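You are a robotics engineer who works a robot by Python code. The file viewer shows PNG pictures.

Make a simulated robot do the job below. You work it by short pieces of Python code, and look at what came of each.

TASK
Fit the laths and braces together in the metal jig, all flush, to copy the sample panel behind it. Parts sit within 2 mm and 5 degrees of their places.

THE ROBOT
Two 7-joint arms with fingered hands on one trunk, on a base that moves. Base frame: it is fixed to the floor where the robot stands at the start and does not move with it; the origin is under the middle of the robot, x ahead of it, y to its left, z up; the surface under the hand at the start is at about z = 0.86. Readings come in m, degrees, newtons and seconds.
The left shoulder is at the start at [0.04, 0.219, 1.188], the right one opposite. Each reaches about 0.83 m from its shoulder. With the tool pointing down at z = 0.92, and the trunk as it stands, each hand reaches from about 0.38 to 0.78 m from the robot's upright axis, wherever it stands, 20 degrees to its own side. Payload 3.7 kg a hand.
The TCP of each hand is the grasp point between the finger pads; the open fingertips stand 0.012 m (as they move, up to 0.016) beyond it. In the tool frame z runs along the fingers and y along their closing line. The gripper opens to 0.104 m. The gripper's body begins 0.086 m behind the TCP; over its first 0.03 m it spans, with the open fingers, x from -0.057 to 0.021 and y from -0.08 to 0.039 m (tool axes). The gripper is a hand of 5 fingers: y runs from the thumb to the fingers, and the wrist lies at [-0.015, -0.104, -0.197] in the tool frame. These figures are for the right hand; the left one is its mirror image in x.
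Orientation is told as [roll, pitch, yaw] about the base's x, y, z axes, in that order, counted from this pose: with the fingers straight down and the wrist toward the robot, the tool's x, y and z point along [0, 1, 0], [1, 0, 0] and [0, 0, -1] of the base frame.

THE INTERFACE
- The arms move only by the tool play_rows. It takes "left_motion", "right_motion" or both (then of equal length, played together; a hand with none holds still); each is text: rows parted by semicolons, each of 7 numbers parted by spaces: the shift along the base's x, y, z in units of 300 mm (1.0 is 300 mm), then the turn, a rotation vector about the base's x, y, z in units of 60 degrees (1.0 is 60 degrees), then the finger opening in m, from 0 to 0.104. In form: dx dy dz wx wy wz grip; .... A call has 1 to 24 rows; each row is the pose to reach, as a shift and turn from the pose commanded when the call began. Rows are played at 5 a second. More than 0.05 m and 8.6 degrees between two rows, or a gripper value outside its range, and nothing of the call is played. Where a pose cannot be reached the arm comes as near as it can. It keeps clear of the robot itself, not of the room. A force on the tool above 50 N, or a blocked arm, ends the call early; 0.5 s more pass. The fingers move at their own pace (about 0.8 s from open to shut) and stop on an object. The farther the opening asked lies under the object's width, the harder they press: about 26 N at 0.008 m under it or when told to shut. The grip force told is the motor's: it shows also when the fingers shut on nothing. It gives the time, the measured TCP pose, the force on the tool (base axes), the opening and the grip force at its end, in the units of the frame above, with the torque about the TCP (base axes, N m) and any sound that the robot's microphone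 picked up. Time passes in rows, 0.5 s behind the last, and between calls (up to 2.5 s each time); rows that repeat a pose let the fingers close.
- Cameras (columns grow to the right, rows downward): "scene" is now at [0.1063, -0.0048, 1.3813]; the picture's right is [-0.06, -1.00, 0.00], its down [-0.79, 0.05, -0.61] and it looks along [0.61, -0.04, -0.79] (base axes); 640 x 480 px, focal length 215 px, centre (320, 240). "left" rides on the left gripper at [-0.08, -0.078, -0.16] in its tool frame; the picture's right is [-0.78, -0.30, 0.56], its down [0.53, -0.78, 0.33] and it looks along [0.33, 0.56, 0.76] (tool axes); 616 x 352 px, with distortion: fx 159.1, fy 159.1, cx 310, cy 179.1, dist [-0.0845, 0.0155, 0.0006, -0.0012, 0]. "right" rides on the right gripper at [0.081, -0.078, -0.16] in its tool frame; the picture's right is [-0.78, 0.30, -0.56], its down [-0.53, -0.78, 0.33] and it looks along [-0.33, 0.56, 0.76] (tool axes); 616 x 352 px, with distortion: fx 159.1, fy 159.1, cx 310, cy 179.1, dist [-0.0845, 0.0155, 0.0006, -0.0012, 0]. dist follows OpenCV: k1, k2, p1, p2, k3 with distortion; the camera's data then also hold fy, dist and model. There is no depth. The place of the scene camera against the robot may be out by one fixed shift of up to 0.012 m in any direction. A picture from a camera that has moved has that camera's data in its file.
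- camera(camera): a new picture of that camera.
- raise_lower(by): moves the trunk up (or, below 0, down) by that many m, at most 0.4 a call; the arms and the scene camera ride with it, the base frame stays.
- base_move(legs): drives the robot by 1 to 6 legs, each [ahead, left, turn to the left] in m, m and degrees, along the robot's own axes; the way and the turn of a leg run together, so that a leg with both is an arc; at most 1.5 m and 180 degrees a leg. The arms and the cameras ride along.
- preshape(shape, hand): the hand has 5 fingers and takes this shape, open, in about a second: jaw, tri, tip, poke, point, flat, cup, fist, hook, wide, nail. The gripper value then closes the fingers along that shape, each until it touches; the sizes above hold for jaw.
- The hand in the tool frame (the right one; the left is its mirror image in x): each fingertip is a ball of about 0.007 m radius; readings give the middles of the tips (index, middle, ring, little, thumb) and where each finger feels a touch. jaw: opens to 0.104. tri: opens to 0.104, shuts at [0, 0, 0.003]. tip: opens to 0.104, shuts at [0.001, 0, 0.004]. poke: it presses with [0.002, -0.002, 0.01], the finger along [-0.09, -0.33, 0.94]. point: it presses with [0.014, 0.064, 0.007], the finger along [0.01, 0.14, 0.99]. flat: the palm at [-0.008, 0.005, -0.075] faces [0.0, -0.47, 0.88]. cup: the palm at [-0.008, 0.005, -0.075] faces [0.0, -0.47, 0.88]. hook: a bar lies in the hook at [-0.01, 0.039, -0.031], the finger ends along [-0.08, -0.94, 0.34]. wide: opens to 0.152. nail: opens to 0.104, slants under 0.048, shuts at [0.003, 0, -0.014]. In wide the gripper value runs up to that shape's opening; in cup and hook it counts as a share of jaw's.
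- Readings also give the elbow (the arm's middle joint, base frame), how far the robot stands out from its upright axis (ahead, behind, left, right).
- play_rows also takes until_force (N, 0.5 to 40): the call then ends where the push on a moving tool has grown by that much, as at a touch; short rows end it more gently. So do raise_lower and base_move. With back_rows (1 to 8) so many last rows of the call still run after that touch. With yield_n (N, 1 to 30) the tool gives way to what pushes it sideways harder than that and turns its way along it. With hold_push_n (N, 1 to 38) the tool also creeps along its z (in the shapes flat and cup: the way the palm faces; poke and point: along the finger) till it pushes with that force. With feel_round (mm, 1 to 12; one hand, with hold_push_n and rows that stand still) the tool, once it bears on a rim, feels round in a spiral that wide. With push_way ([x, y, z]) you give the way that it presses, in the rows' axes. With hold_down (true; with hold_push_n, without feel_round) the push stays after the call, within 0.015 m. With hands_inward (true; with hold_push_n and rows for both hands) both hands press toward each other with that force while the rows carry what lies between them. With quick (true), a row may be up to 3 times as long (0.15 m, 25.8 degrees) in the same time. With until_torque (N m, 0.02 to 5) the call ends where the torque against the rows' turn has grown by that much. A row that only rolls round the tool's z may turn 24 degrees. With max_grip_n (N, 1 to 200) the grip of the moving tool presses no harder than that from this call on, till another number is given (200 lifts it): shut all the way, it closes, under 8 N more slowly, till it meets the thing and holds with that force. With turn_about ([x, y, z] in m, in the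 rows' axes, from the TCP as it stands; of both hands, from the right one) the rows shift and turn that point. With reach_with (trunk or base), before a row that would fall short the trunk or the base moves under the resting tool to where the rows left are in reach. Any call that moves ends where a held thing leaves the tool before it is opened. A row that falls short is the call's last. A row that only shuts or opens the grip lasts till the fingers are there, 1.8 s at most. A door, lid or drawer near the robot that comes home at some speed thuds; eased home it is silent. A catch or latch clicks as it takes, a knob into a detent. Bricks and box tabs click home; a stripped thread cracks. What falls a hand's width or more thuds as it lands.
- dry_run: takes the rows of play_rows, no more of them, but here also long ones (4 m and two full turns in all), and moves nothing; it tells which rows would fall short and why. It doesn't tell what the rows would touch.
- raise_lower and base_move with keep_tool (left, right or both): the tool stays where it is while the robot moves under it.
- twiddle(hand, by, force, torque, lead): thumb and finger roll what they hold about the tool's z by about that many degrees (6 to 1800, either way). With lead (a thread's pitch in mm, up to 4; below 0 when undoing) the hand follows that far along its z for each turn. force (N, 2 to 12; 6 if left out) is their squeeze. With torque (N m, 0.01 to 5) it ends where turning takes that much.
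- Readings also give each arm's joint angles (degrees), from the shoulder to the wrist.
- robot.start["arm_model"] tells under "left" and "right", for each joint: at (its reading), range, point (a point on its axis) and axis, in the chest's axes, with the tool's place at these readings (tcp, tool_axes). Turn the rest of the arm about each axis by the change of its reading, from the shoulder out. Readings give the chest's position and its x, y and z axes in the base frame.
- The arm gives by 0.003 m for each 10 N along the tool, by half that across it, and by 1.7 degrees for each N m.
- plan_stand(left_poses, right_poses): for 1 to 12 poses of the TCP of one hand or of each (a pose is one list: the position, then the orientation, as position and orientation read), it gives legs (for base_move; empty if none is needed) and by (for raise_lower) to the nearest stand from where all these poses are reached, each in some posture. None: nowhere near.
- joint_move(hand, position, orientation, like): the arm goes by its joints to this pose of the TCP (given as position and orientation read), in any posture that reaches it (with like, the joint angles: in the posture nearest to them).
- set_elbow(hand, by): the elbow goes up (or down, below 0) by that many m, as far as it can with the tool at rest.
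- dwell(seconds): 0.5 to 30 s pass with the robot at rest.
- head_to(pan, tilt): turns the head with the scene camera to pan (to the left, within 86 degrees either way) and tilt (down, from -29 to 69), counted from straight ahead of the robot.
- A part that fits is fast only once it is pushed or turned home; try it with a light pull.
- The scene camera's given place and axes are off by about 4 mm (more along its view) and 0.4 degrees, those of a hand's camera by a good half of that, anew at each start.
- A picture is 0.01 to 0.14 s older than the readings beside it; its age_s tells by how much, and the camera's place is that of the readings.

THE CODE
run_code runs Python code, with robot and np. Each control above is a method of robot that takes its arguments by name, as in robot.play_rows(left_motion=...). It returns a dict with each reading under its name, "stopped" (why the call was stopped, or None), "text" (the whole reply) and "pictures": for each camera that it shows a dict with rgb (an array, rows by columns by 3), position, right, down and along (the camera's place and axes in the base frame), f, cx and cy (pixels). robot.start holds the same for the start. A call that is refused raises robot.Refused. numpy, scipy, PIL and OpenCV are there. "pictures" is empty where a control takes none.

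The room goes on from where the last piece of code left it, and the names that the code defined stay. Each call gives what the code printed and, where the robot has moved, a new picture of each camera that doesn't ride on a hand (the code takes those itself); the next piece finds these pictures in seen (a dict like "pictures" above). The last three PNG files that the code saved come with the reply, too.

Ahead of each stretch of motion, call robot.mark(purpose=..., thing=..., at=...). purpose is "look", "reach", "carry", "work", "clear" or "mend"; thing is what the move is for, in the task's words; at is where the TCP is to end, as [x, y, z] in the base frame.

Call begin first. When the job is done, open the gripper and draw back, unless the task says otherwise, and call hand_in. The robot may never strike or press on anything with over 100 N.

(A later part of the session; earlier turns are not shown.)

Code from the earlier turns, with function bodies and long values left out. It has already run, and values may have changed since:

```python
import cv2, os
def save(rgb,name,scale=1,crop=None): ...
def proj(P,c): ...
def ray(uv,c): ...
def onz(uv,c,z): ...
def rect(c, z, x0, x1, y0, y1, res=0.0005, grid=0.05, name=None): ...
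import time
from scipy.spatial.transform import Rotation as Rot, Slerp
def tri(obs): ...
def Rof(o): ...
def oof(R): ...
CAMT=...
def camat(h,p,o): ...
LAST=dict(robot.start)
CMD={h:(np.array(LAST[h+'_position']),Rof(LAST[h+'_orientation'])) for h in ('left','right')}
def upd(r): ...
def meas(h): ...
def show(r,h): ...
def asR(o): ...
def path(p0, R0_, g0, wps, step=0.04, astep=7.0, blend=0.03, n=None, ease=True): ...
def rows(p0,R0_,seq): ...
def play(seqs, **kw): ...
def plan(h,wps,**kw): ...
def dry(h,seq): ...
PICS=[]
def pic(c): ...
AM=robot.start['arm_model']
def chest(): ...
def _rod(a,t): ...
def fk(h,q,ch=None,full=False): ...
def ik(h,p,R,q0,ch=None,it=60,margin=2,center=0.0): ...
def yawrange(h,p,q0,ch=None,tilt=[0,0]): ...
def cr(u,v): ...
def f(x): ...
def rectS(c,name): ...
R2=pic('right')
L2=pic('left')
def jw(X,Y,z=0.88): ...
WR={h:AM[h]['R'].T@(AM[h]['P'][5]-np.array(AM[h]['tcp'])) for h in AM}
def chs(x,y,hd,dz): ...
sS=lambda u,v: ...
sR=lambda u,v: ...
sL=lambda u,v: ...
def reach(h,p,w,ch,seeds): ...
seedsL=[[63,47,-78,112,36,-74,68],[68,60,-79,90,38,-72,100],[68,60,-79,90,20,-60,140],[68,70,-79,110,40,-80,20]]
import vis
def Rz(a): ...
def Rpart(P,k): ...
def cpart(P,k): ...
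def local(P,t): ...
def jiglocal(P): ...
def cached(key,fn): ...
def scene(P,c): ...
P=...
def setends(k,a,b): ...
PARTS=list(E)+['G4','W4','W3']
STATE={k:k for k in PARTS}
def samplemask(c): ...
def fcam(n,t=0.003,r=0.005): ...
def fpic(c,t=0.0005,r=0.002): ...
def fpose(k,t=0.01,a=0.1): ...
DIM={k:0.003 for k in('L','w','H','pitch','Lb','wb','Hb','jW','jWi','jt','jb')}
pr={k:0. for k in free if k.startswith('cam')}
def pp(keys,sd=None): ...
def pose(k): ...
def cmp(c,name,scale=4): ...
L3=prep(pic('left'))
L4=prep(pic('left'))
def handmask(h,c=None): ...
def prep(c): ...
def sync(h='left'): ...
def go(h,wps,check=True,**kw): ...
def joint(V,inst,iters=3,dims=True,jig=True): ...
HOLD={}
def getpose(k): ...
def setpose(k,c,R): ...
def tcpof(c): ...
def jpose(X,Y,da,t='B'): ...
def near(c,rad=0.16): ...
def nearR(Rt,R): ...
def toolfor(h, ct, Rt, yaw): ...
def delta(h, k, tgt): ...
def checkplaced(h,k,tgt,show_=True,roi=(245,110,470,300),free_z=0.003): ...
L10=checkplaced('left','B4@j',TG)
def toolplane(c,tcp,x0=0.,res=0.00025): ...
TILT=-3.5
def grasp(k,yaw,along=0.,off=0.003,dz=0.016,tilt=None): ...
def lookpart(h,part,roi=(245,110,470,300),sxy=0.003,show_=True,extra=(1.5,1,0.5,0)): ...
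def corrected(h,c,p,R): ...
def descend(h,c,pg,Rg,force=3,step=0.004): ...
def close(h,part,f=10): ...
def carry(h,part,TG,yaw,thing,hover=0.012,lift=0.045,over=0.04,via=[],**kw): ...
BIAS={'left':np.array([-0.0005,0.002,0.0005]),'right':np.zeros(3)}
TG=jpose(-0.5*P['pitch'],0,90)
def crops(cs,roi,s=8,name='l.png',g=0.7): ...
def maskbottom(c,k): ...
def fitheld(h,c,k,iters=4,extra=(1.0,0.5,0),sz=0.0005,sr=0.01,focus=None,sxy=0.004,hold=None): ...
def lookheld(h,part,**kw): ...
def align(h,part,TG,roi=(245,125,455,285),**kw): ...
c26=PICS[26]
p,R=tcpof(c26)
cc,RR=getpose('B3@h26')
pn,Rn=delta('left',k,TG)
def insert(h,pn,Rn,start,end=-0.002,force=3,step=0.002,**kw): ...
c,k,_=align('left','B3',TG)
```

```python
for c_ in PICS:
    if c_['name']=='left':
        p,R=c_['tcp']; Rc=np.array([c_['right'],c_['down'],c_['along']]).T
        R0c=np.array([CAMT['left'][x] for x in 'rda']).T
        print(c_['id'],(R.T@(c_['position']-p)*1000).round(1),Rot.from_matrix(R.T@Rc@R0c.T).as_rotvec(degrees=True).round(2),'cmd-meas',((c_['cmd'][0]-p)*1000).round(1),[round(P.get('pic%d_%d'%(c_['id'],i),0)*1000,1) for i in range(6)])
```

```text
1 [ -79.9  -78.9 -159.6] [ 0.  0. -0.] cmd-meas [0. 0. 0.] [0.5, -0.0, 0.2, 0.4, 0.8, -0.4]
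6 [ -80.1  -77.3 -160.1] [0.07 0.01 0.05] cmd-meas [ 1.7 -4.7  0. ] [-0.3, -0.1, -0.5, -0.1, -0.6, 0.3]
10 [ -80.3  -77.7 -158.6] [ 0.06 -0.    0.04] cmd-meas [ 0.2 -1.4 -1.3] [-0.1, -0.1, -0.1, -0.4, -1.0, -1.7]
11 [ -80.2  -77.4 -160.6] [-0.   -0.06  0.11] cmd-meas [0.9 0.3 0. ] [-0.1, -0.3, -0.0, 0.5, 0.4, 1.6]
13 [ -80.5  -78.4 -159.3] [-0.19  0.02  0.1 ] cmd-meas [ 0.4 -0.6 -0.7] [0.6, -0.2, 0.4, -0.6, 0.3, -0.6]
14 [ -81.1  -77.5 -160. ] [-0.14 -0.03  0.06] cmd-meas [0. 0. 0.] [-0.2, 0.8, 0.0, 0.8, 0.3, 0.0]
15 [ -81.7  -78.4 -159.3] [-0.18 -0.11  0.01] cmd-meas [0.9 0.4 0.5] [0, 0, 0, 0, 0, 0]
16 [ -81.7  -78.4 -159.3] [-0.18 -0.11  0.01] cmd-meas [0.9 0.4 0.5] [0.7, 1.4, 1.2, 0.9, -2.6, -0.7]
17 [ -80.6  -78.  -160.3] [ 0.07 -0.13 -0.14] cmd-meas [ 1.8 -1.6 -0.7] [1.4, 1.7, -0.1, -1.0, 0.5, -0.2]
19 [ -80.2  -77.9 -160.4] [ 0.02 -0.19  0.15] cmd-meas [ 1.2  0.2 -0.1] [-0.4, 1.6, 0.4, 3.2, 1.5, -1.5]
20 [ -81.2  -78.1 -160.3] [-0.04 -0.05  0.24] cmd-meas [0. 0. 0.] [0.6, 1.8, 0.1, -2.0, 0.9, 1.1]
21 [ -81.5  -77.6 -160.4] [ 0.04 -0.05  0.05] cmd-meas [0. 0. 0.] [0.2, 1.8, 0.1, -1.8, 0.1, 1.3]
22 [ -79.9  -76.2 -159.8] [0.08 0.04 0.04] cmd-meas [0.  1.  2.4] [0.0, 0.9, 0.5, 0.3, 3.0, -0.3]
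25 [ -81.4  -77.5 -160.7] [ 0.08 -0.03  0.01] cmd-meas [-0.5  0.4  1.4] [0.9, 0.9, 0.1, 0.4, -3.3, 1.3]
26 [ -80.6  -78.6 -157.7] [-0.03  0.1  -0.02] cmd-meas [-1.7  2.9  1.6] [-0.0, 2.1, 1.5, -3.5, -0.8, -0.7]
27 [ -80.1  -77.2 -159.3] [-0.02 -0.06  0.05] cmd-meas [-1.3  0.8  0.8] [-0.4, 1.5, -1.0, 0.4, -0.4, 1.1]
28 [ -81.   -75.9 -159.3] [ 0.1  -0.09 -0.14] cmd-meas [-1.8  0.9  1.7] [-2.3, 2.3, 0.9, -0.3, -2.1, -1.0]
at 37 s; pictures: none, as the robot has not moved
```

```python
def setmount(h):
    ps=[];Rs=[]
    for c_ in PICS:
        if c_['name']==h:
            p,R=c_['tcp']; ps.append(R.T@(c_['position']-p)); Rs.append(R.T@np.array([c_['right'],c_['down'],c_['along']]).T)
    U,_,V=np.linalg.svd(np.mean(Rs,0)); MOUNT[h]=(np.mean(ps,0),U@V)
MOUNT={}; setmount('left'); setmount('right')
def tcpof(c):
    e=np.array([P.get('pic%d_%d'%(c['id'],i),0.) for i in range(6)]); U,_,V=np.linalg.svd(np.array([c['right'],c['down'],c['along']]).T)
    R=Rot.from_rotvec(e[3:]).as_matrix()@U@V@MOUNT[c['name']][1].T
    return c['position']+e[:3]-R@MOUNT[c['name']][0],R
pt_=P['pitch']
SLOT={'wTL':(1,1,-45),'wTR':(1,-1,45),'wBL':(-1,1,45),'wBR':(-1,-1,-45),'rTL':(1,1,45),'rTR':(1,-1,-45),'rBL':(-1,1,-45),'rBR':(-1,-1,45),'gTM':(1,0,45),'gBM':(-1,0,45),'gML':(0,1,-45),'gMR':(0,-1,-45),
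      'b3':(0.5,0,90),'b4':(1.5,0,90),'u1':(0,1.5,0),'u2':(0,0.5,0),'u3':(0,-0.5,0),'u4':(0,-1.5,0)}
def slot(n): X,Y,a=SLOT[n]; return jpose(X*P['pitch'],Y*P['pitch'],a)
T2={}
for k_,w,al in [('B1',-99,0.015),('B2',-99,0.055),('U1',-99,0),('U4',-99,0),('W1',-5,0),('W2',-95,0),('R1',5,0),('R2',-95,0),('R3',-95,0),('R4',5,0),('G1',-100,0),('G2',-85,0),('G3',-115,0),('G4',-76,0),('W4',-77,0)]:
    T2[k_]=[grasp(k_,w,along=al)]
for n in SLOT:
    c_,R_=slot(n); a=np.degrees(np.arctan2(R_[1,0],R_[0,0]))+90
    T2[n]=[(c_+[0,0,0.008],Rof([0,TILT,w])) for w in(a,a-180,a-360) if -150<w<60]
def feas(ch,T2,h='left',seeds=seedsL):
    out={}
    for k_,opts in T2.items():
        ok=[]
        for p,R in opts:
            d=np.linalg.norm(p+R@WR[h]-(ch[0]+ch[1]@AM[h]['P'][1]))
            if d<0.235 or d>0.605: continue
            for q0 in seeds:
                q,e=ik(h,p,R,q0,ch,center=0.3,margin=3,it=50)
                if e<1e-3: ok.append((round(oof(R)[2]),round(float(d),2))); break
        out[k_]=ok
    return out
for st_ in [(0.015,-0.05,-30,0.03),(0.0,-0.07,-27,0.03),(0.0,-0.07,-32,0.0)]:
    print(st_,feas(chs(*st_),T2))
```

```text
(0.015, -0.05, -30, 0.03) {'B1': [(-99, 0.5)], 'B2': [(-99, 0.52)], 'U1': [(-99, 0.36)], 'U4': [(-99, 0.37)], 'W1': [(-5, 0.51)], 'W2': [(-95, 0.54)], 'R1': [(6, 0.49)], 'R2': [(-96, 0.58)], 'R3': [(-94, 0.3)], 'R4': [(5, 0.31)], 'G1': [(-103, 0.57)], 'G2': [(-84, 0.27)], 'G3': [(-114, 0.39)], 'G4': [(-76, 0.33)], 'W4': [(-77, 0.39)], 'wTL': [(36, 0.34), (-144, 0.55)], 'wTR': [(-54, 0.37)], 'wBL': [(-54, 0.34)], 'wBR': [(-144, 0.39)], 'rTL': [(-54, 0.43)], 'rTR': [(36, 0.32), (-144, 0.51)], 'rBL': [(-144, 0.44)], 'rBR': [(-54, 0.26)], 'gTM': [(-54, 0.39)], 'gBM': [(-54, 0.3)], 'gML': [(36, 0.28), (-144, 0.5)], 'gMR': [(36, 0.26), (-144, 0.45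)], 'b3': [(-9, 0.3)], 'b4': [(-9, 0.35)], 'u1': [(-99, 0.48)], 'u2': [(-99, 0.44)], 'u3': [(-99, 0.41)], 'u4': [(-99, 0.38)]}
(0.0, -0.07, -27, 0.03) {'B1': [(-99, 0.53)], 'B2': [(-99, 0.54)], 'U1': [(-99, 0.39)], 'U4': [(-99, 0.38)], 'W1': [(-5, 0.53)], 'W2': [(-95, 0.56)], 'R1': [(6, 0.51)], 'R2': [(-96, 0.6)], 'R3': [(-94, 0.32)], 'R4': [(5, 0.31)], 'G1': [(-103, 0.6)], 'G2': [(-84, 0.29)], 'G3': [(-114, 0.41)], 'G4': [(-76, 0.34)], 'W4': [(-77, 0.39)], 'wTL': [(36, 0.36), (-144, 0.58)], 'wTR': [(-54, 0.39)], 'wBL': [(-54, 0.37)], 'wBR': [(-144, 0.41)], 'rTL': [(-54, 0.46)], 'rTR': [(36, 0.34), (-144, 0.53)], 'rBL': [(36, 0.25), (-144, 0.47)], 'rBR': [(-54, 0.28)], 'gTM': [(-54, 0.42)], 'gBM': [(-54, 0.32)], 'gML': [(36, 0.3), (-144, 0.52)], 'gMR': [(36, 0.28), (-144, 0.47)], 'b3': [(-9, 0.32)], 'b4': [(-9, 0.38)], 'u1': [(-99, 0.51)], 'u2': [(-99, 0.47)], 'u3': [(-99, 0.43)], 'u4': [(-99, 0.4)]}
(0.0, -0.07, -32, 0.0) {'B1': [(-99, 0.5)], 'B2': [(-99, 0.51)], 'U1': [(-99, 0.36)], 'U4': [(-99, 0.36)], 'W1': [(-5, 0.52)], 'W2': [(-95, 0.53)], 'R1': [(6, 0.49)], 'R2': [(-96, 0.58)], 'R3': [(-94, 0.29)], 'R4': [(5, 0.28)], 'G1': [(-103, 0.58)], 'G2': [(-84, 0.27)], 'G3': [(-114, 0.38)], 'G4': [(-76, 0.31)], 'W4': [(-77, 0.36)], 'wTL': [(36, 0.34), (-144, 0.56)], 'wTR': [(-54, 0.37)], 'wBL': [(-54, 0.36)], 'wBR': [(-144, 0.39)], 'rTL': [(-54, 0.44)], 'rTR': [(36, 0.32), (-144, 0.51)], 'rBL': [(-144, 0.45)], 'rBR': [(-54, 0.26)], 'gTM': [(-54, 0.4)], 'gBM': [(-54, 0.31)], 'gML': [(36, 0.28), (-144, 0.51)], 'gMR': [(36, 0.25), (-144, 0.45)], 'b3': [(-9, 0.3)], 'b4': [(-9, 0.36)], 'u1': [(-99, 0.5)], 'u2': [(-99, 0.45)], 'u3': [(-99, 0.41)], 'u4': [(-99, 0.38)]}
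at 37 s; pictures: none, as the robot has not moved
```

```python
def release(h,thing,then=[],opening=0.019,up=0.03,other=None,**kw):
    p,R=CMD[h]; end=then[-1][0] if then else p+[0,0,up]
    robot.mark(purpose='clear',thing=thing,at=np.round(end,4).tolist())
    rest=path(p+[0,0,0.0005],R,opening,[(p+[0,0,up],R,opening)]+then,**{'blend':0.015,**kw})
    t=dry(h,rest); assert 'every row is in reach' in t,t
    seq=[(p+[0,0,0.0005],R,opening)]*2+rest; S={h:seq}
    if other: S[other[0]]=plan(other[0],other[1],n=len(seq))
    return play(S)
sync('right')
STATE['B3']='B3@j'; setpose('B3@j',*TG); TG3=TG
r=release('left','light lower lath',then=[([0.49,0.315,1.0],[0,TILT,-50],0.02)],up=0.045,other=('right',[([0.385,-0.27,1.172],[0,0,0],0.08)]))
c=checkplaced('left','B3@j',TG3,roi=(245,60,560,352))
```

```text
t 39.9 stop None left [0.4899, 0.3147, 0.9976] [-0.5, -3.8, -49.8] F [-1.2, -0.4, 0.2] T [-0.01, 0.04, 0.01] w 0.0176 gf 0.1 q [67.2, 70.8, -60.9, 97.5, 102.8, -61.8, -29.1] {}
t 39.9 stop None right [0.3858, -0.2706, 1.1712] [0.2, 0.0, 0.1] F [0.7, -0.4, 0.6] T [0.01, -0.03, 0.01] w 0.0819 gf 0.0 q [90.4, 67.5, -47.0, 127.3, -95.6, 104.6, -125.8] {}
it 0 cost [59.7] step 0.00889
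it 4 cost [76.8] step 0.00144
B3@j off: along -3.9 across -0.2 up -0.7 mm; rpy [ 0.   -0.53  0.  ]
at 40 s; pictures: scene, l.png
```

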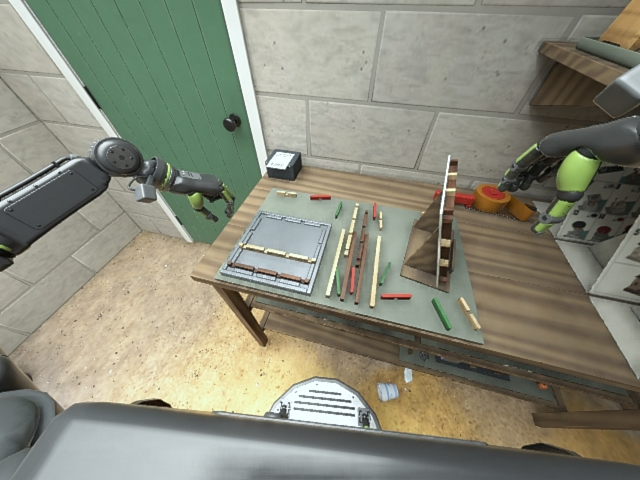

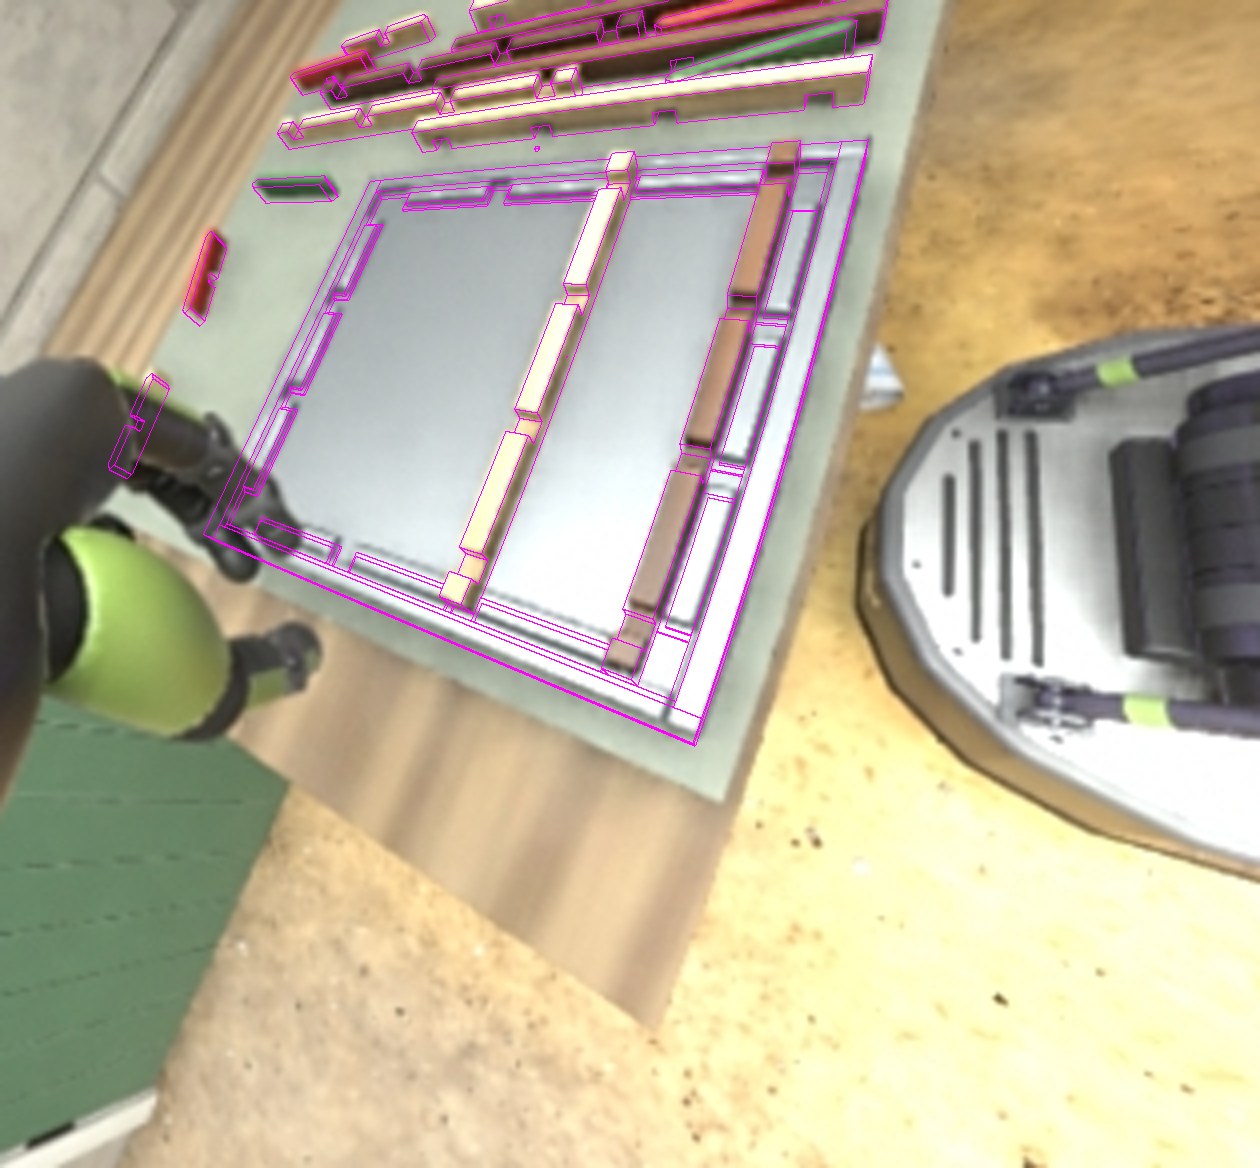

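```python
L11=c
for i in range(6): P['pic%d_%d'%(c['id'],i)]=0.
setpose('B3@j',*TG3)
vis.fit([c],P,scene,fpic(c,0.003,0.004),iters=7,extra=[2.5,2,1.5,1,0.5,0],gain=1.2,focus=set(c['state'].values()))
pp(['pic%d_%d'%(c['id'],i) for i in range(6)])
vis.fit([c],P,scene,{**fpic(c,0.003,0.004),**fpose('B3@j',0.001,0.01),**fpose('B4@j',0.001,0.01)},iters=3,gain=1.2)
def off(k,tgt):
    cc,RR=getpose(k); ct,Rt=tgt; Rt=nearR(Rt,RR); return k+' off: along %.1f across %.1f up %.1f mm; rpy '%tuple(Rt.T@(cc-ct)*1000)+str(Rot.from_matrix(Rt.T@RR).as_rotvec(degrees=True).round(2))
print(off('B3@j',TG3),off('B4@j',jpose(-1.5*P['pitch'],0,90)))
robot.mark(purpose='reach',thing='light lower lath on the right',at=[0.6,-0.02,1.0])
r=upd(robot.base_move(legs=[[0.024,-0.048,-30]])); print(r['stopped'],r['robot x, y, heading'],r['stands out']); show(r,'left'); show(r,'right')
sync('left'); sync('right')
r=upd(robot.head_to(pan=40,tilt=50))
L12=prep(pic('left')); S8=prep(pic('scene'))
vis.overlay(L12,P,scene,(245,0,616,352),3,'l.png')
```

```text
it 0 cost [47.3] step 0.00562
it 6 cost [65.6] step 0.0001
{'pic29_0': 1.39, 'pic29_1': 3.84, 'pic29_2': -0.03, 'pic29_3': 1.88, 'pic29_4': 4.04, 'pic29_5': -2.35}
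it 0 cost [57.9] step 0.00052
it 2 cost [56.9] step 0.00012
B3@j off: along -0.0 across -0.3 up 0.0 mm; rpy [ 0.    0.   -0.03] B4@j off: along -0.2 across 0.7 up 0.0 mm; rpy [ 0.    0.   -0.05]
None [0.012, -0.0505, -30.3] [0.551, 0.327, 0.58, 0.583]
t 41.6 stop None left [0.5916, -0.0298, 0.9994] [-0.5, -3.5, -80.0] F [0.4, -0.2, -0.2] T [0.03, -0.03, 0.04] w 0.0176 gf 0.1 q [67.2, 70.8, -61.0, 97.6, 102.7, -61.9, -29.0] {}
t 41.6 stop None right [0.205, -0.4819, 1.1715] [0.0, 0.1, -30.3] F [0.1, -0.7, 0.4] T [0.01, -0.01, -0.01] w 0.0819 gf 0.0 q [90.6, 67.3, -47.1, 127.4, -95.7, 104.9, -125.7] {}
at 43 s; pictures: scene, l.png
```

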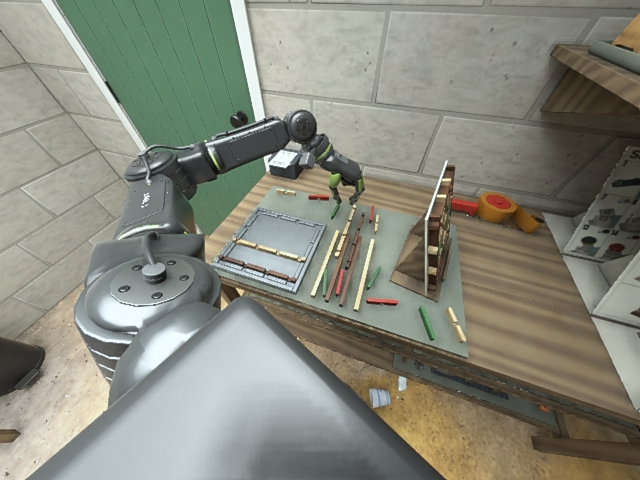

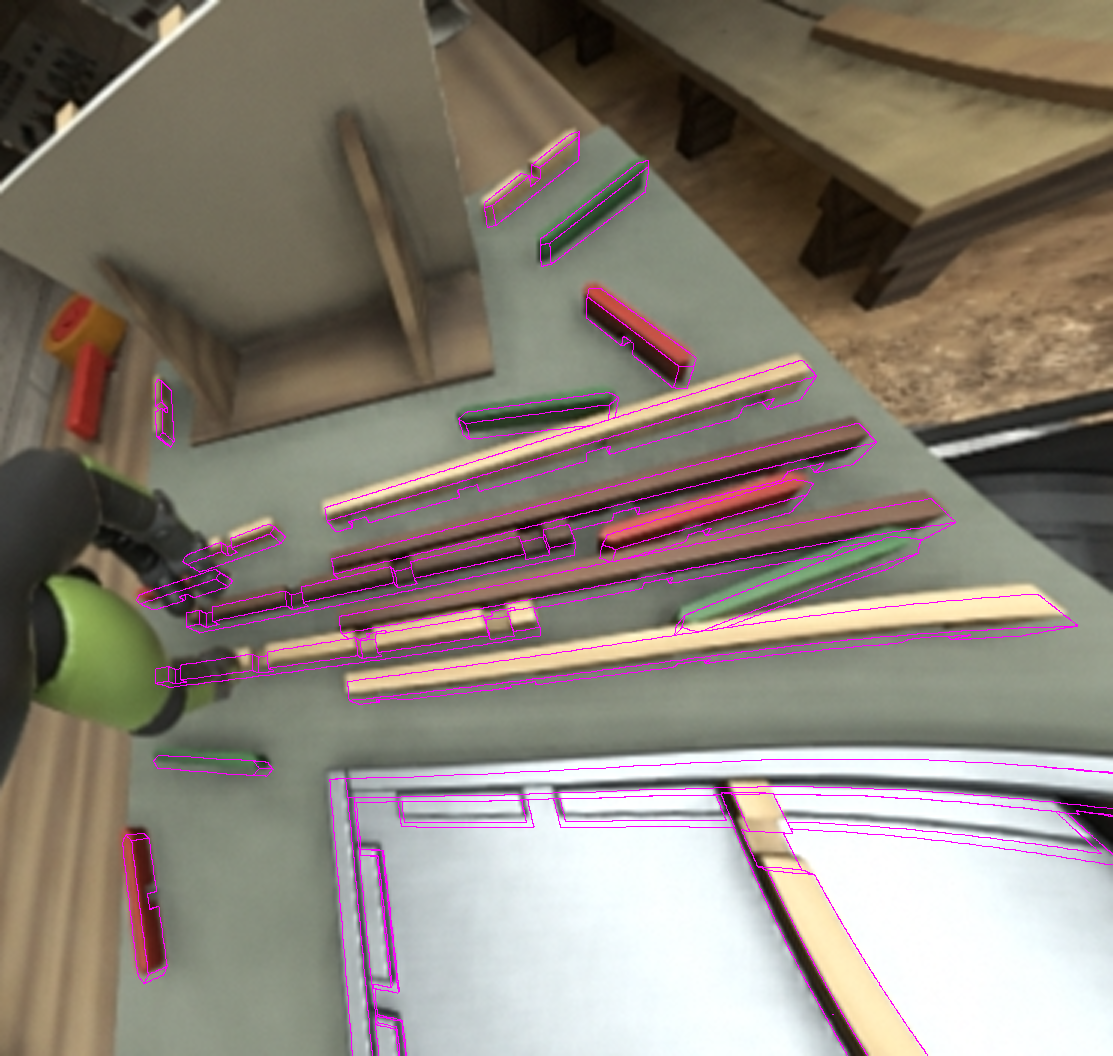

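```python
t0=time.time()
def lockpic(c,t=0.003,r_=0.004,focus=None):
    vis.fit([c],P,scene,fpic(c,t,r_),iters=6,extra=[2.5,2,1.5,1,0.5,0],gain=1.2,focus=focus or set(c['state'].values()),verbose=False)
    print('pic',c['id'],'cost %.0f'%c['last']['cost'],[round(P['pic%d_%d'%(c['id'],i)]*1000,1) for i in range(6)])
lockpic(L12); lockpic(S8)
P['jt']=0.0113
V=[L2,L3,L4,L10,PICS[25],L11,L12,R2,S8]
free={**fcam('left',0.003,0.004),**fcam('right',0.003,0.004),**fcam('scene',0.008,0.006),'zt':0.0003,**fpose('J'),**DIM}
for k in PARTS+['B3b','B3@j','B4@j']: free.update(fpose(k))
for c in V: free.update(fpic(c,0.0007,0.0017))
sd=vis.fit(V,P,scene,free,iters=4,prior0={**pr,'zt':0.8725},gain=1.1); print(time.time()-t0)
pp(list(DIM)+['zt']); pp([k for k in free if k.startswith('cam_l')],sd); print('shift in tool',(MOUNT['left'][1]@[P['cam_left_%d'%i] for i in range(3)]*1000).round(1))
for c in V: print(c['id'],[round(P['pic%d_%d'%(c['id'],i)]*1000,1) for i in range(6)],end='; ')
print([pose(k) for k in ['J','B3@j','B4@j','B1','B2','U1','U2','U3','U4']])
```

```text
pic 30 cost 41 [1.6, 3.3, -0.9, 1.3, 4.1, 1.1]
pic 31 cost 64 [-0.2, 0.7, 0.5, -0.9, -0.3, -0.5]
it 0 cost [40.1, 43.2, 35.3, 47.3, 31.1, 57.7, 42.0, 52.4, 61.6] step 0.00591
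it 3 cost [38.5, 34.9, 28.6, 42.9, 23.4, 57.0, 37.9, 46.5, 58.6] step 0.0005
77.12240767478943
{'L': 231.64, 'w': 10.2, 'H': 17.25, 'pitch': 65.97, 'Lb': 77.84, 'wb': 7.96, 'Hb': 17.26, 'jW': 252.73, 'jWi': 230.45, 'jt': 12.24, 'jb': 10.83, 'nw': 10.61, 'nb': 8.27, 'jh': 5.41, 'jhb': 4.21, 'jc': 2.27, 'jg': 10.22, 'zt': 872.47}
{'cam_left_0': (1.4, 0.6), 'cam_left_1': (1.06, 0.54), 'cam_left_2': (0.65, 0.59), 'cam_left_3': (-1.98, 1.1), 'cam_left_4': (0.04, 0.88), 'cam_left_5': (1.47, 1.34)}
shift in tool [-0.3 -0.9  1.6]
6 [-0.6, -0.1, -1.1, -0.8, -2.3, 0.6]; 10 [0.0, -0.3, -0.0, -0.7, -1.4, -1.8]; 11 [-0.1, -0.5, 0.3, 0.5, 0.6, 1.4]; 22 [0.1, -0.3, 0.7, 1.2, 1.8, -0.1]; 25 [0.8, 0.7, 0.3, -0.6, -3.7, 0.9]; 29 [0.1, 0.4, 0.4, 3.4, 1.5, -2.2]; 30 [-0.0, 0.1, -0.6, 1.3, 1.2, 1.2]; 5 [0.0, 0.0, 0.2, -0.0, 0.7, 0.5]; 31 [-0.0, 0.1, 0.0, -0.2, -0.2, -0.1]; [('J', 0.4888, 0.1701, -9.05), ('B3@j', 0.4564, 0.1748, 80.98), ('B4@j', 0.3907, 0.1851, 80.89), ('B1', 0.5876, -0.0415, -9.24), ('B2', 0.5561, -0.0739, -9.02), ('U1', 0.4572, 0.0029, -9.02), ('U2', 0.4515, -0.0336, -9.07), ('U3', 0.4457, -0.0702, -9.06), ('U4', 0.4397, -0.1066, -8.96)]
at 43 s; pictures: none, as the robot has not moved
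```

```python
P['jt']=0.0118; BIAS['left']=np.zeros(3); setmount('left')
def tograsp(h,part,yaw,thing,along=0.,off=0.001,dz=0.0165,opening=0.02,via=[],hover=0.022,**kw):
    pg,Rg=grasp(STATE[part],yaw,along,off,dz); robot.mark(purpose='reach',thing=thing,at=pg.round(4).tolist())
    return go(h,via+[(pg+[0,0,0.055],Rg,opening),(pg+[0,0,hover],Rg,opening)],blend=kw.pop('blend',0.03),**kw)
def pick(h,part,yaw,along=0.,off=0.001,dz=0.0165,f=10,tilt=None):
    k=STATE[part]; old=np.array([P[k+'_x'],P[k+'_y']])
    c=lookpart(h,part,show_=False); o=vis.viewsys(c,P,scene,[],{k},jac=False)
    print('part cost %.0f'%o['cost'],'tips',np.round(np.array(LAST[h+'_fingertips'])[[0,1,4],1]*1000,1))
    if o['cost']>110 or np.linalg.norm(old-[P[k+'_x'],P[k+'_y']])>0.0025:
        vis.overlay(c,P,scene,(245,60,560,352),3,'l.png'); raise RuntimeError('part is not where expected')
    r=descend(h,c,*grasp(k,yaw,along,off,dz,tilt))
    if r['stopped']:
        c=prep(pic(h)); vis.overlay(c,P,scene,(245,125,455,285),4,'l.png'); raise RuntimeError('touch on the way down')
    close(h,part,f)
    # the part still lies on the mat: fix its height
    c=pic(h); c['id']=len(PICS)-1; kk='%s@h%d'%(part,c['id']); STATE[part]=kk; prep(c)
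    p,R=c['tcp']; setpose(kk,p+R@HOLD[h][0],R@HOLD[h][1]); P[kk+'_z']=0.; P[kk+'_p']=0.; P[kk+'_r']=0.
    vis.fit([c],P,scene,{**fpic(c,0.001,0.003),**fpose(kk,0.004,0.05)},iters=6,extra=[1.5,1,0.5,0],focus=near(c)|{kk},gain=1.2,verbose=False)
    p,R=tcpof(c); cc,RR=getpose(kk); HOLD[h]=(R.T@(cc-p),R.T@RR); print('gripped; in tool',(HOLD[h][0]*1000).round(1),'cost %.0f'%c['last']['cost'])
    vis.overlay(c,P,scene,(245,125,455,285),3,'l0.png'); return c
tograsp('left','B1',-99,'light lower lath',along=0.008)
c=pick('left','B1',-99,along=0.008)
```

```text
t 45.0 stop None left [0.5957, -0.0404, 0.9095] [0.1, -3.6, -99.1] F [0.5, 0.6, 0.3] T [0.01, 0.02, -0.02] w 0.0176 gf 0.1 q [59.0, 61.3, -61.1, 83.4, 109.4, -65.1, -58.5] {}
it 0 cost [51.0] step 0.00361
it 5 cost [36.0] step 0.00014
('B1', 0.5879, -0.0417, -9.35) moved [ 0.26 -0.24 -0.11] pic [-0.9, 0.9, 0.4, 0.5, 3.0, 0.4]
part cost 44 tips [ 16.5  16.8 -17.9]
t 46.7 stop None left [0.5971, -0.0441, 0.8906] [0.1, -3.7, -99.5] F [0.5, 0.6, 2.5] T [-0.04, -0.01, 0.0] w 0.0174 gf 0.1 q [57.2, 59.9, -61.2, 81.6, 109.1, -63.9, -60.7] {'left_touch': [None, [0.0092, 0.0316, 0.0024], None, None, None]}
t 48.2 stop None left [0.5966, -0.0442, 0.8904] [-0.1, -3.8, -99.6] F [-0.5, 0.4, 2.6] T [-0.08, 0.02, -0.04] w 0.0051 gf 9.7 q [57.1, 59.9, -61.2, 81.6, 109.2, -63.9, -60.8] {'left_mean force': [-0.4, 0.39, 2.18], 'left_touch': [[-0.0092, 0.0048, 0.0044], [0.009, 0.0053, 0.0033], None, None, [0.0004, -0.0043, 0.003]], 'right_mean force': [-0.15, 0.07, 0.02]}
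[[-0.0105, 0.0107, 0.0044], [0.0083, 0.0101, 0.0041], [0.0249, -0.0069, -0.0605], [0.0358, -0.0075, -0.0648], [-0.0003, -0.0094, 0.0027]]
gripped; in tool [-8.7  0.7  9.7] cost 42
at 48 s; pictures: scene, l0.png
```

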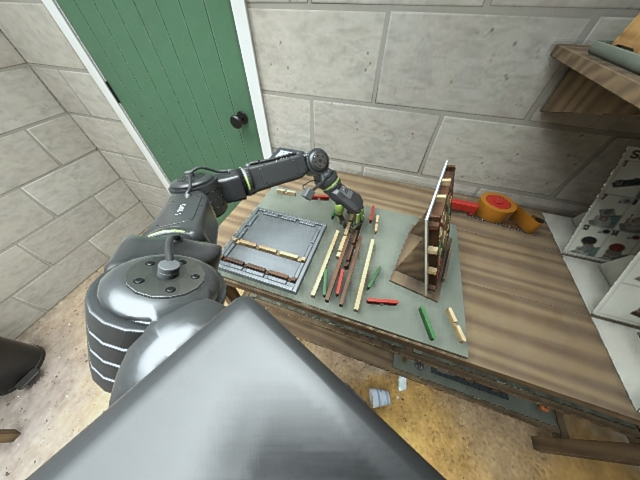

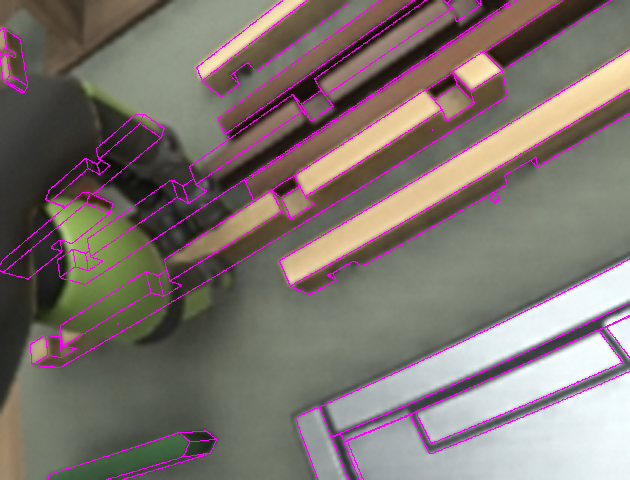

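```python
TG=slot('b3'); carry('left','B1',TG,-9,'light lower lath',lift=0.05,over=0.045)
c,k,(pn,Rn)=align('left','B1',TG)
```

```text
t 51.9 stop None left [0.5218, 0.1747, 0.9134] [0.0, -4.0, -10.2] F [0.1, -0.5, -0.7] T [-0.03, 0.04, 0.02] w 0.0051 gf 9.9 q [57.7, 108.8, -85.4, 132.9, 34.5, -42.9, 74.6] {'left_touch': [[-0.0092, 0.0044, 0.0046], [0.0089, 0.005, 0.0028], None, None, [0.0002, -0.0045, 0.003]]}
B1@h34 cost 48 in tool [-8.3  0.   9.4] z 23.6 rpy [-6.300e-01 -4.000e-02  8.069e+01] pic [0.4, -0.4, 0.5, 0.7, -2.3, -1.0]
part off target: along 2.4 across 1.0 up 11.8 mm; roll,pitch,yaw [-0.32 -0.04 -0.27]
at 52 s; pictures: scene, l.png
```

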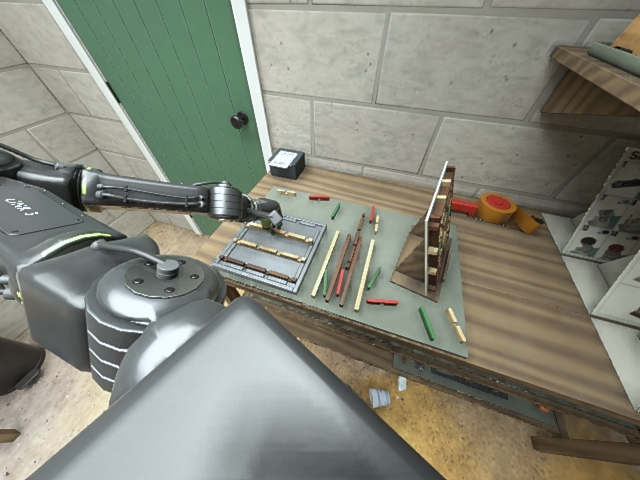

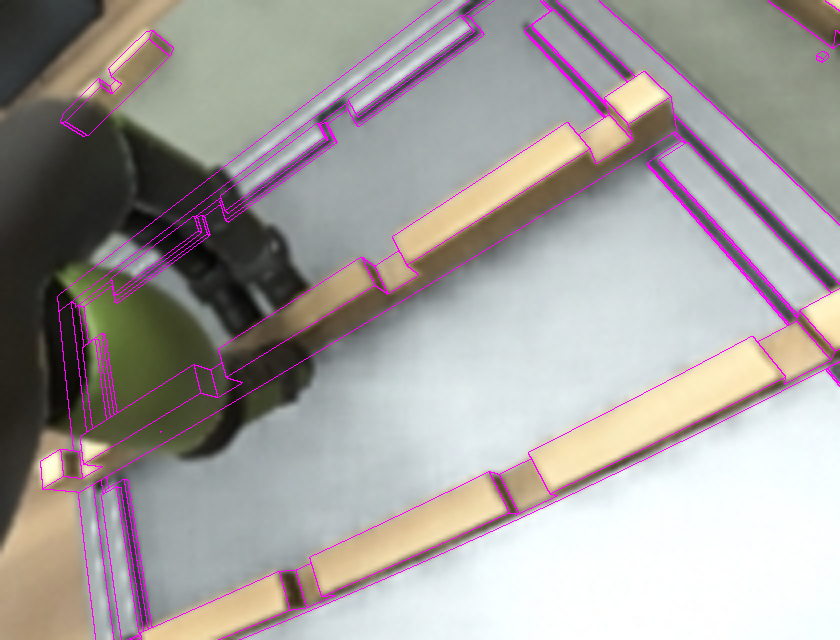

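```python
r=insert('left',pn,Rn,0.0098,end=-0.0015)
c,k,_=align('left','B1',TG)
```

```text
t 54.1 stop stopped in row 7 (left hand): the force on the tool changed by as much as was asked; the commanded pose now lies on the row's line, as far along as the tool got left [0.5221, 0.1729, 0.9011] [-0.1, -3.8, -9.8] F [-1.5, -0.1, 1.1] T [-0.02, 0.01, 0.03] w 0.0053 gf 10.1 q [57.6, 107.0, -87.2, 132.0, 31.4, -43.2, 77.4] {'left_touch': [[-0.0095, 0.0054, 0.0033], [0.0088, 0.0049, 0.0026], None, None, [0.0001, -0.0053, 0.0028]]}
B1@h35 cost 44 in tool [-8.3 -0.   9.4] z 11.9 rpy [-6.000e-01  7.000e-02  8.102e+01] pic [0.3, 0.4, 1.4, 0.3, -0.0, -0.1]
part off target: along 0.4 across -0.6 up 0.1 mm; roll,pitch,yaw [-0.3   0.07  0.07]
at 54 s; pictures: scene, l.png
```

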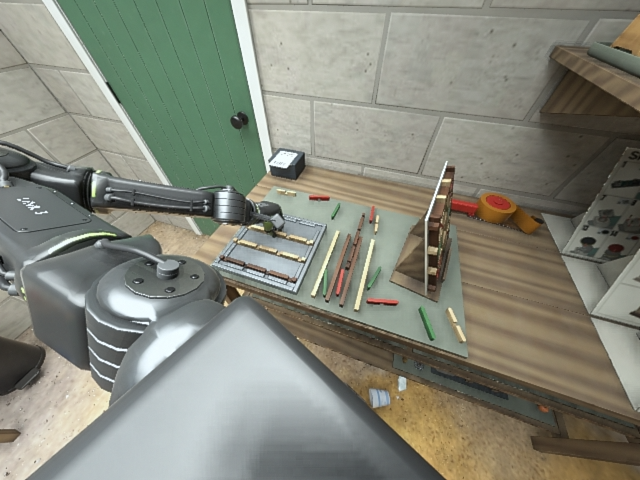

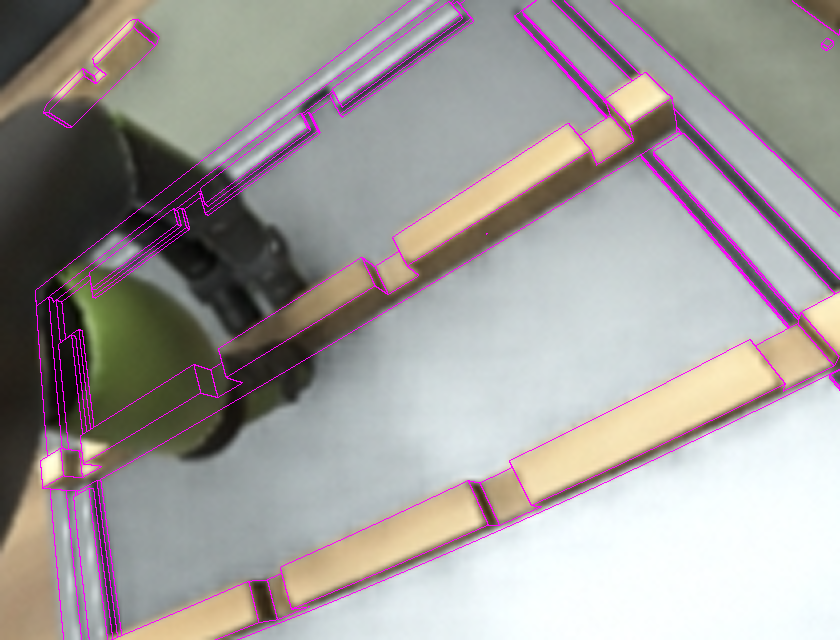

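```python
def letgo(h,part,TG,thing,opening=0.019,up=0.012):
    p,R=CMD[h]; robot.mark(purpose='clear',thing=thing,at=(p+[0,0,up]).round(4).tolist())
    r=play({h:[(p+[0,0,0.0003],R,opening)]+[(p+[0,0,z],R,opening) for z in((0.002,up) if up<0.02 else (0.002,0.011,up))]})
    STATE[part]=part+'@j'; setpose(part+'@j',*TG); PLACED[part]=TG; return r
PLACED={'B4':jpose(-1.5*P['pitch'],0,90),'B3':jpose(-0.5*P['pitch'],0,90)}
def upvia(h,z=0.945,opening=0.02): p,R=CMD[h]; return [(np.r_[p[:2],z],R,opening)]
letgo('left','B1',TG,'light lower lath')
tograsp('left','B2',-99,'dark lower lath',along=0.052,via=upvia('left'))
c=pick('left','B2',-99,along=0.052,f=14)
```

```text
t 56.0 stop None left [0.5222, 0.1714, 0.9119] [0.0, -3.8, -9.7] F [-0.2, 0.4, 0.3] T [-0.01, 0.02, 0.0] w 0.0185 gf 0.1 q [57.6, 108.0, -84.9, 132.8, 34.5, -43.9, 75.3] {}
t 59.5 stop None left [0.6076, -0.0843, 0.9118] [-0.1, -3.5, -99.1] F [0.2, -0.4, -0.5] T [0.01, -0.02, -0.02] w 0.0189 gf 0.1 q [61.8, 53.8, -61.7, 77.9, 105.7, -66.0, -56.0] {}
it 0 cost [63.8] step 0.00502
it 5 cost [52.1] step 2e-05
('B2', 0.5558, -0.0745, -9.2) moved [-0.21 -0.66 -0.19] pic [-0.7, 1.1, 0.5, -2.1, -1.7, 0.2]
part cost 24 tips [ 16.5  17.5 -17.4]
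t 61.2 stop None left [0.608, -0.0849, 0.8866] [-0.2, -3.3, -99.4] F [0.2, 0.4, -0.3] T [0.01, -0.01, 0.0] w 0.0189 gf 0.1 q [59.5, 52.8, -61.7, 76.1, 105.5, -64.6, -58.6] {}
t 63.1 stop None left [0.6076, -0.085, 0.8863] [-0.1, -3.3, -99.5] F [-0.2, 0.2, 0.4] T [-0.02, -0.02, -0.06] w 0.0041 gf 13.9 q [59.4, 52.8, -61.7, 76.1, 105.5, -64.5, -58.7] {'left_mean force': [-0.14, -0.04, 0.24], 'left_touch': [[-0.0075, 0.0062, 0.0029], [0.0096, 0.0055, 0.0039], None, None, [0.0002, -0.0045, 0.004]], 'right_mean force': [0.14, -0.15, 0.06]}
[[-0.0082, 0.0103, 0.0039], [0.0095, 0.01, 0.0039], [0.0254, -0.0064, -0.0629], [0.0353, -0.0063, -0.0683], [0.0009, -0.0102, 0.0034]]
gripped; in tool [-51.2   1.4   6.9] cost 64
at 63 s; pictures: scene, l0.png
```

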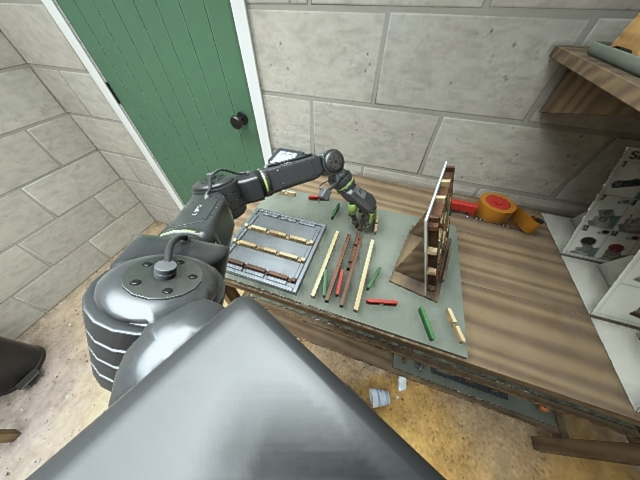

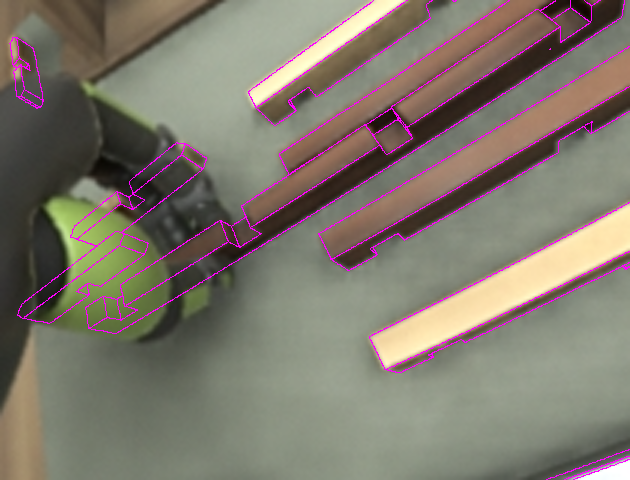

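```python
TG=slot('b4'); carry('left','B2',TG,-9,'dark lower lath',lift=0.06,over=0.05,hover=0.015)
c,k,(pn,Rn)=align('left','B2',TG,roi=(245,85,505,285))
```

```text
t 67.5 stop None left [0.5943, 0.2056, 0.9131] [-0.1, -3.6, -10.1] F [0.0, -0.5, 0.1] T [0.02, 0.01, -0.01] w 0.0039 gf 14.2 q [50.8, 104.0, -75.0, 116.0, 49.9, -35.7, 59.0] {'left_touch': [[-0.0089, 0.006, 0.0046], [0.0083, 0.0055, 0.0042], None, None, [0.0, -0.0052, 0.0029]]}
B2@h38 cost 40 in tool [-51.6   1.1   7.2] z 26.5 rpy [ 0.26 -3.55 83.48] pic [-0.7, 1.8, -0.8, -2.8, -4.1, 0.1]
part off target: along 1.3 across -0.0 up 14.7 mm; roll,pitch,yaw [ 0.21 -3.55  2.53]
at 68 s; pictures: scene, l.png
```

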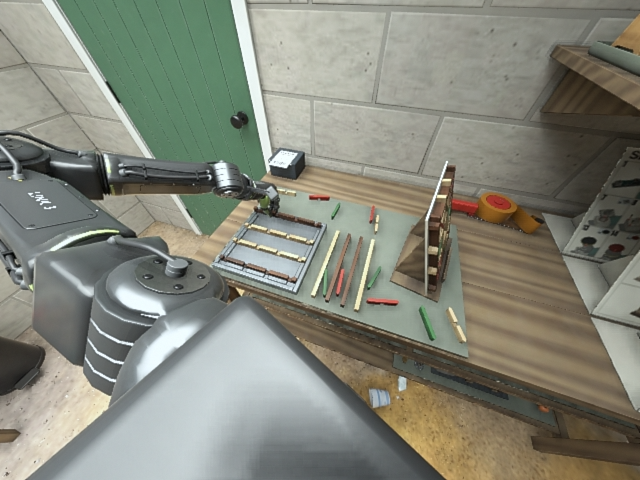

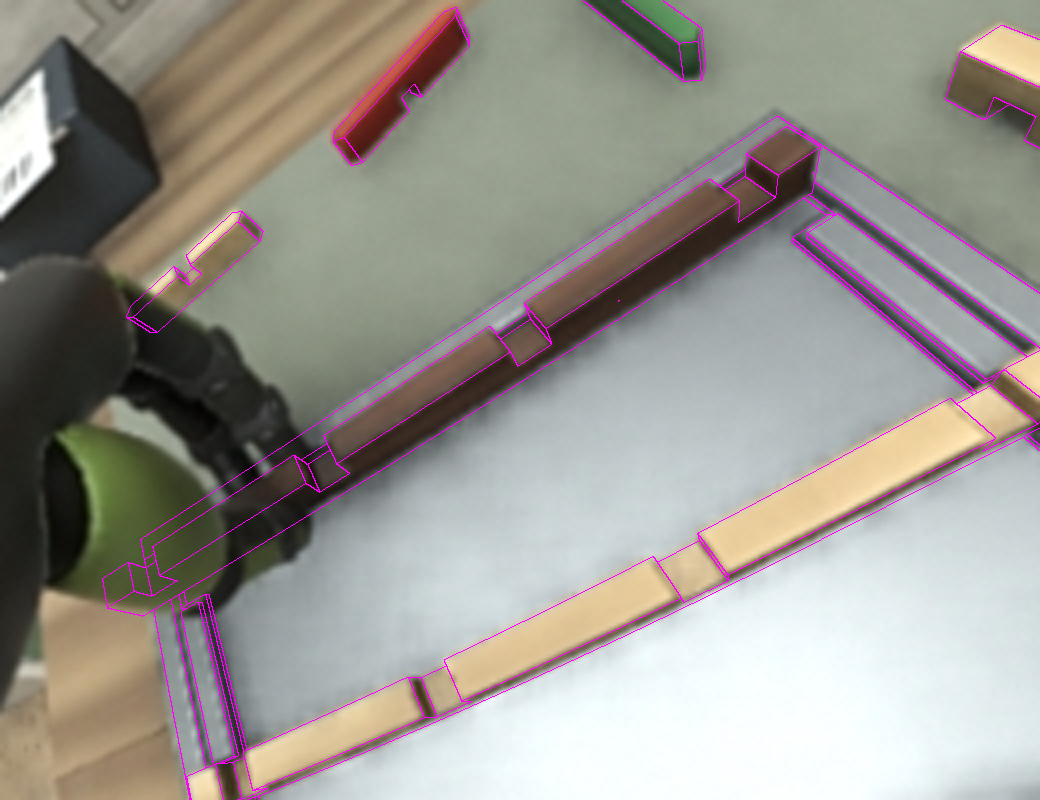

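```python
def refit2(h,c,k,hold0,sz=0.0005,sr=0.01,views=None):
    s_=prep(pic('scene')); foc=near(c)|{k}|{v for v in c['state'].values() if '@j' in v}
    vis.fit([s_],P,scene,fpic(s_,0.001,0.002),iters=3,extra=[0.7,0],focus=foc-{k},verbose=False)
    for rep in range(3):
        p,R=tcpof(c); cc,RR=getpose(k); g=hold0[1].T@(-hold0[0]); gz=(cc+RR@g)[2]
        pri={k+'_z':P[k+'_z']+p[2]-gz,k+'_r':P[k+'_r']}
        prep(c); maskbottom(c,k)
        sd=vis.fit([c,s_],P,scene,{**fpic(c,0.001,0.003),**fpic(s_,0.001,0.002),**fpose(k,0.004,0.05),k+'_z':sz,k+'_p':0.05,k+'_r':sr},iters=2,focus=foc,gain=1.2,prior0=pri,verbose=False)
    p,R=tcpof(c); cc,RR=getpose(k); HOLD[h]=(R.T@(cc-p),R.T@RR)
    print(k,'cost %.0f %.0f'%(c['last']['cost'],s_['last']['cost']),'in tool',(HOLD[h][0]*1000).round(1),'z %.1f'%(P[k+'_z']*1e3),'rpy',np.degrees([P[k+'_r'],P[k+'_p'],P[k+'_a']]).round(2),'sd p,a',np.degrees([sd[k+'_p'],sd[k+'_a']]).round(2))
    return s_
c37=PICS[37]; p,R=tcpof(c37); cc,RR=getpose('B2@h37'); H0=(R.T@(cc-p),R.T@RR)
s_=refit2('left',c,k,H0); pn,Rn=delta('left',k,TG)
vis.overlay(s_,P,scene,(225,190,345,290),8,'s.png')
```

```text
B2@h38 cost 40 66 in tool [-51.7   2.4   9.7] z 24.1 rpy [ 0.17 -2.62 82.94] sd p,a [0.31 0.2 ]
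part off target: along 1.2 across -1.4 up 12.3 mm; roll,pitch,yaw [ 0.22 -2.61  1.99]
at 68 s; pictures: s.png
```

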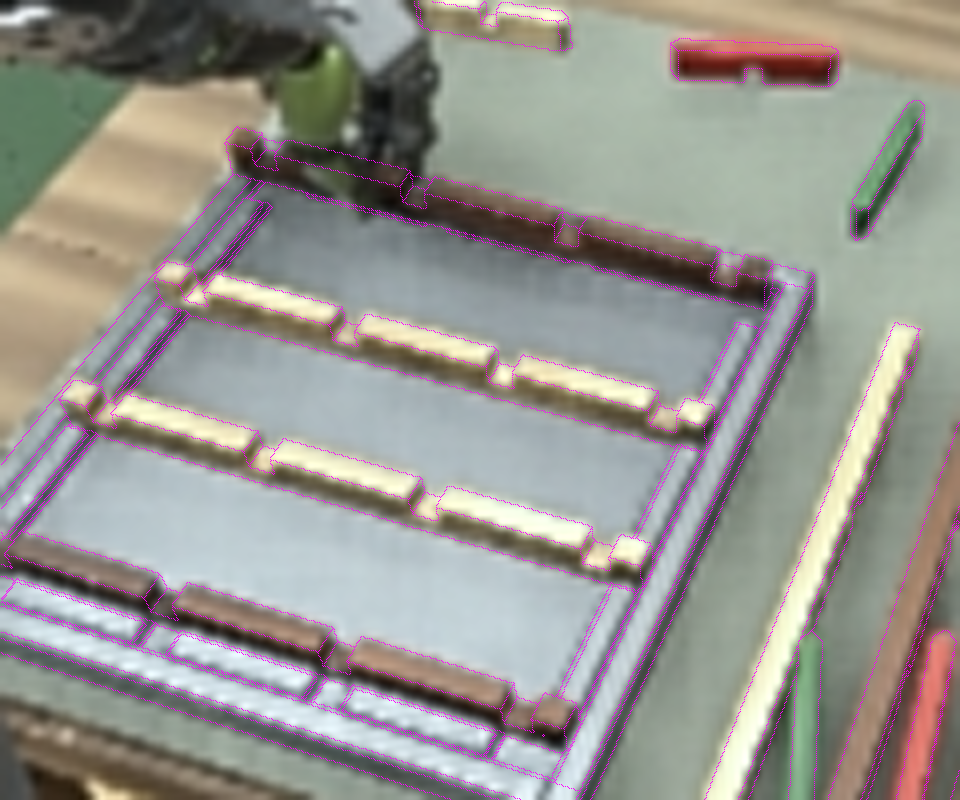

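```python
r=go('left',[(pn+[0,0,0.0105],Rn,0)],n=2)
def align2(h,part,TG,roi=(245,105,485,285),**kw):
    h0=HOLD[h]; c,k=lookheld(h,part,**kw); refit2(h,c,k,H0 if kw.get('useH0',True) else h0); vis.overlay(c,P,scene,roi,4,'l.png'); P[k+'_r']*=0.5
    return c,k,delta(h,k,TG)
c,k,(pn,Rn)=align2('left','B2',TG)
```

```text
t 68.2 stop None left [0.5951, 0.2052, 0.9099] [-2.7, -4.0, -12.0] F [0.0, -0.7, -0.6] T [0.04, 0.03, -0.04] w 0.0039 gf 14.5 q [50.0, 104.6, -75.8, 114.2, 53.2, -30.1, 55.8] {'left_touch': [[-0.0095, 0.0062, 0.0024], [0.0089, 0.0049, 0.0034], None, None, [0.0007, -0.0051, 0.0021]]}
B2@h40 cost 39 in tool [-51.5   1.5   9.8] z 23.2 rpy [ 0.23 -0.24 80.43] pic [-0.8, -1.7, 0.4, 1.8, -1.9, 2.7]
B2@h40 cost 39 67 in tool [-51.4   1.4   9.7] z 23.3 rpy [ 0.2  -0.25 80.45] sd p,a [0.3  0.19]
part off target: along -0.4 across -0.2 up 11.5 mm; roll,pitch,yaw [ 0.1  -0.25 -0.5 ]
at 68 s; pictures: scene, l.png
```

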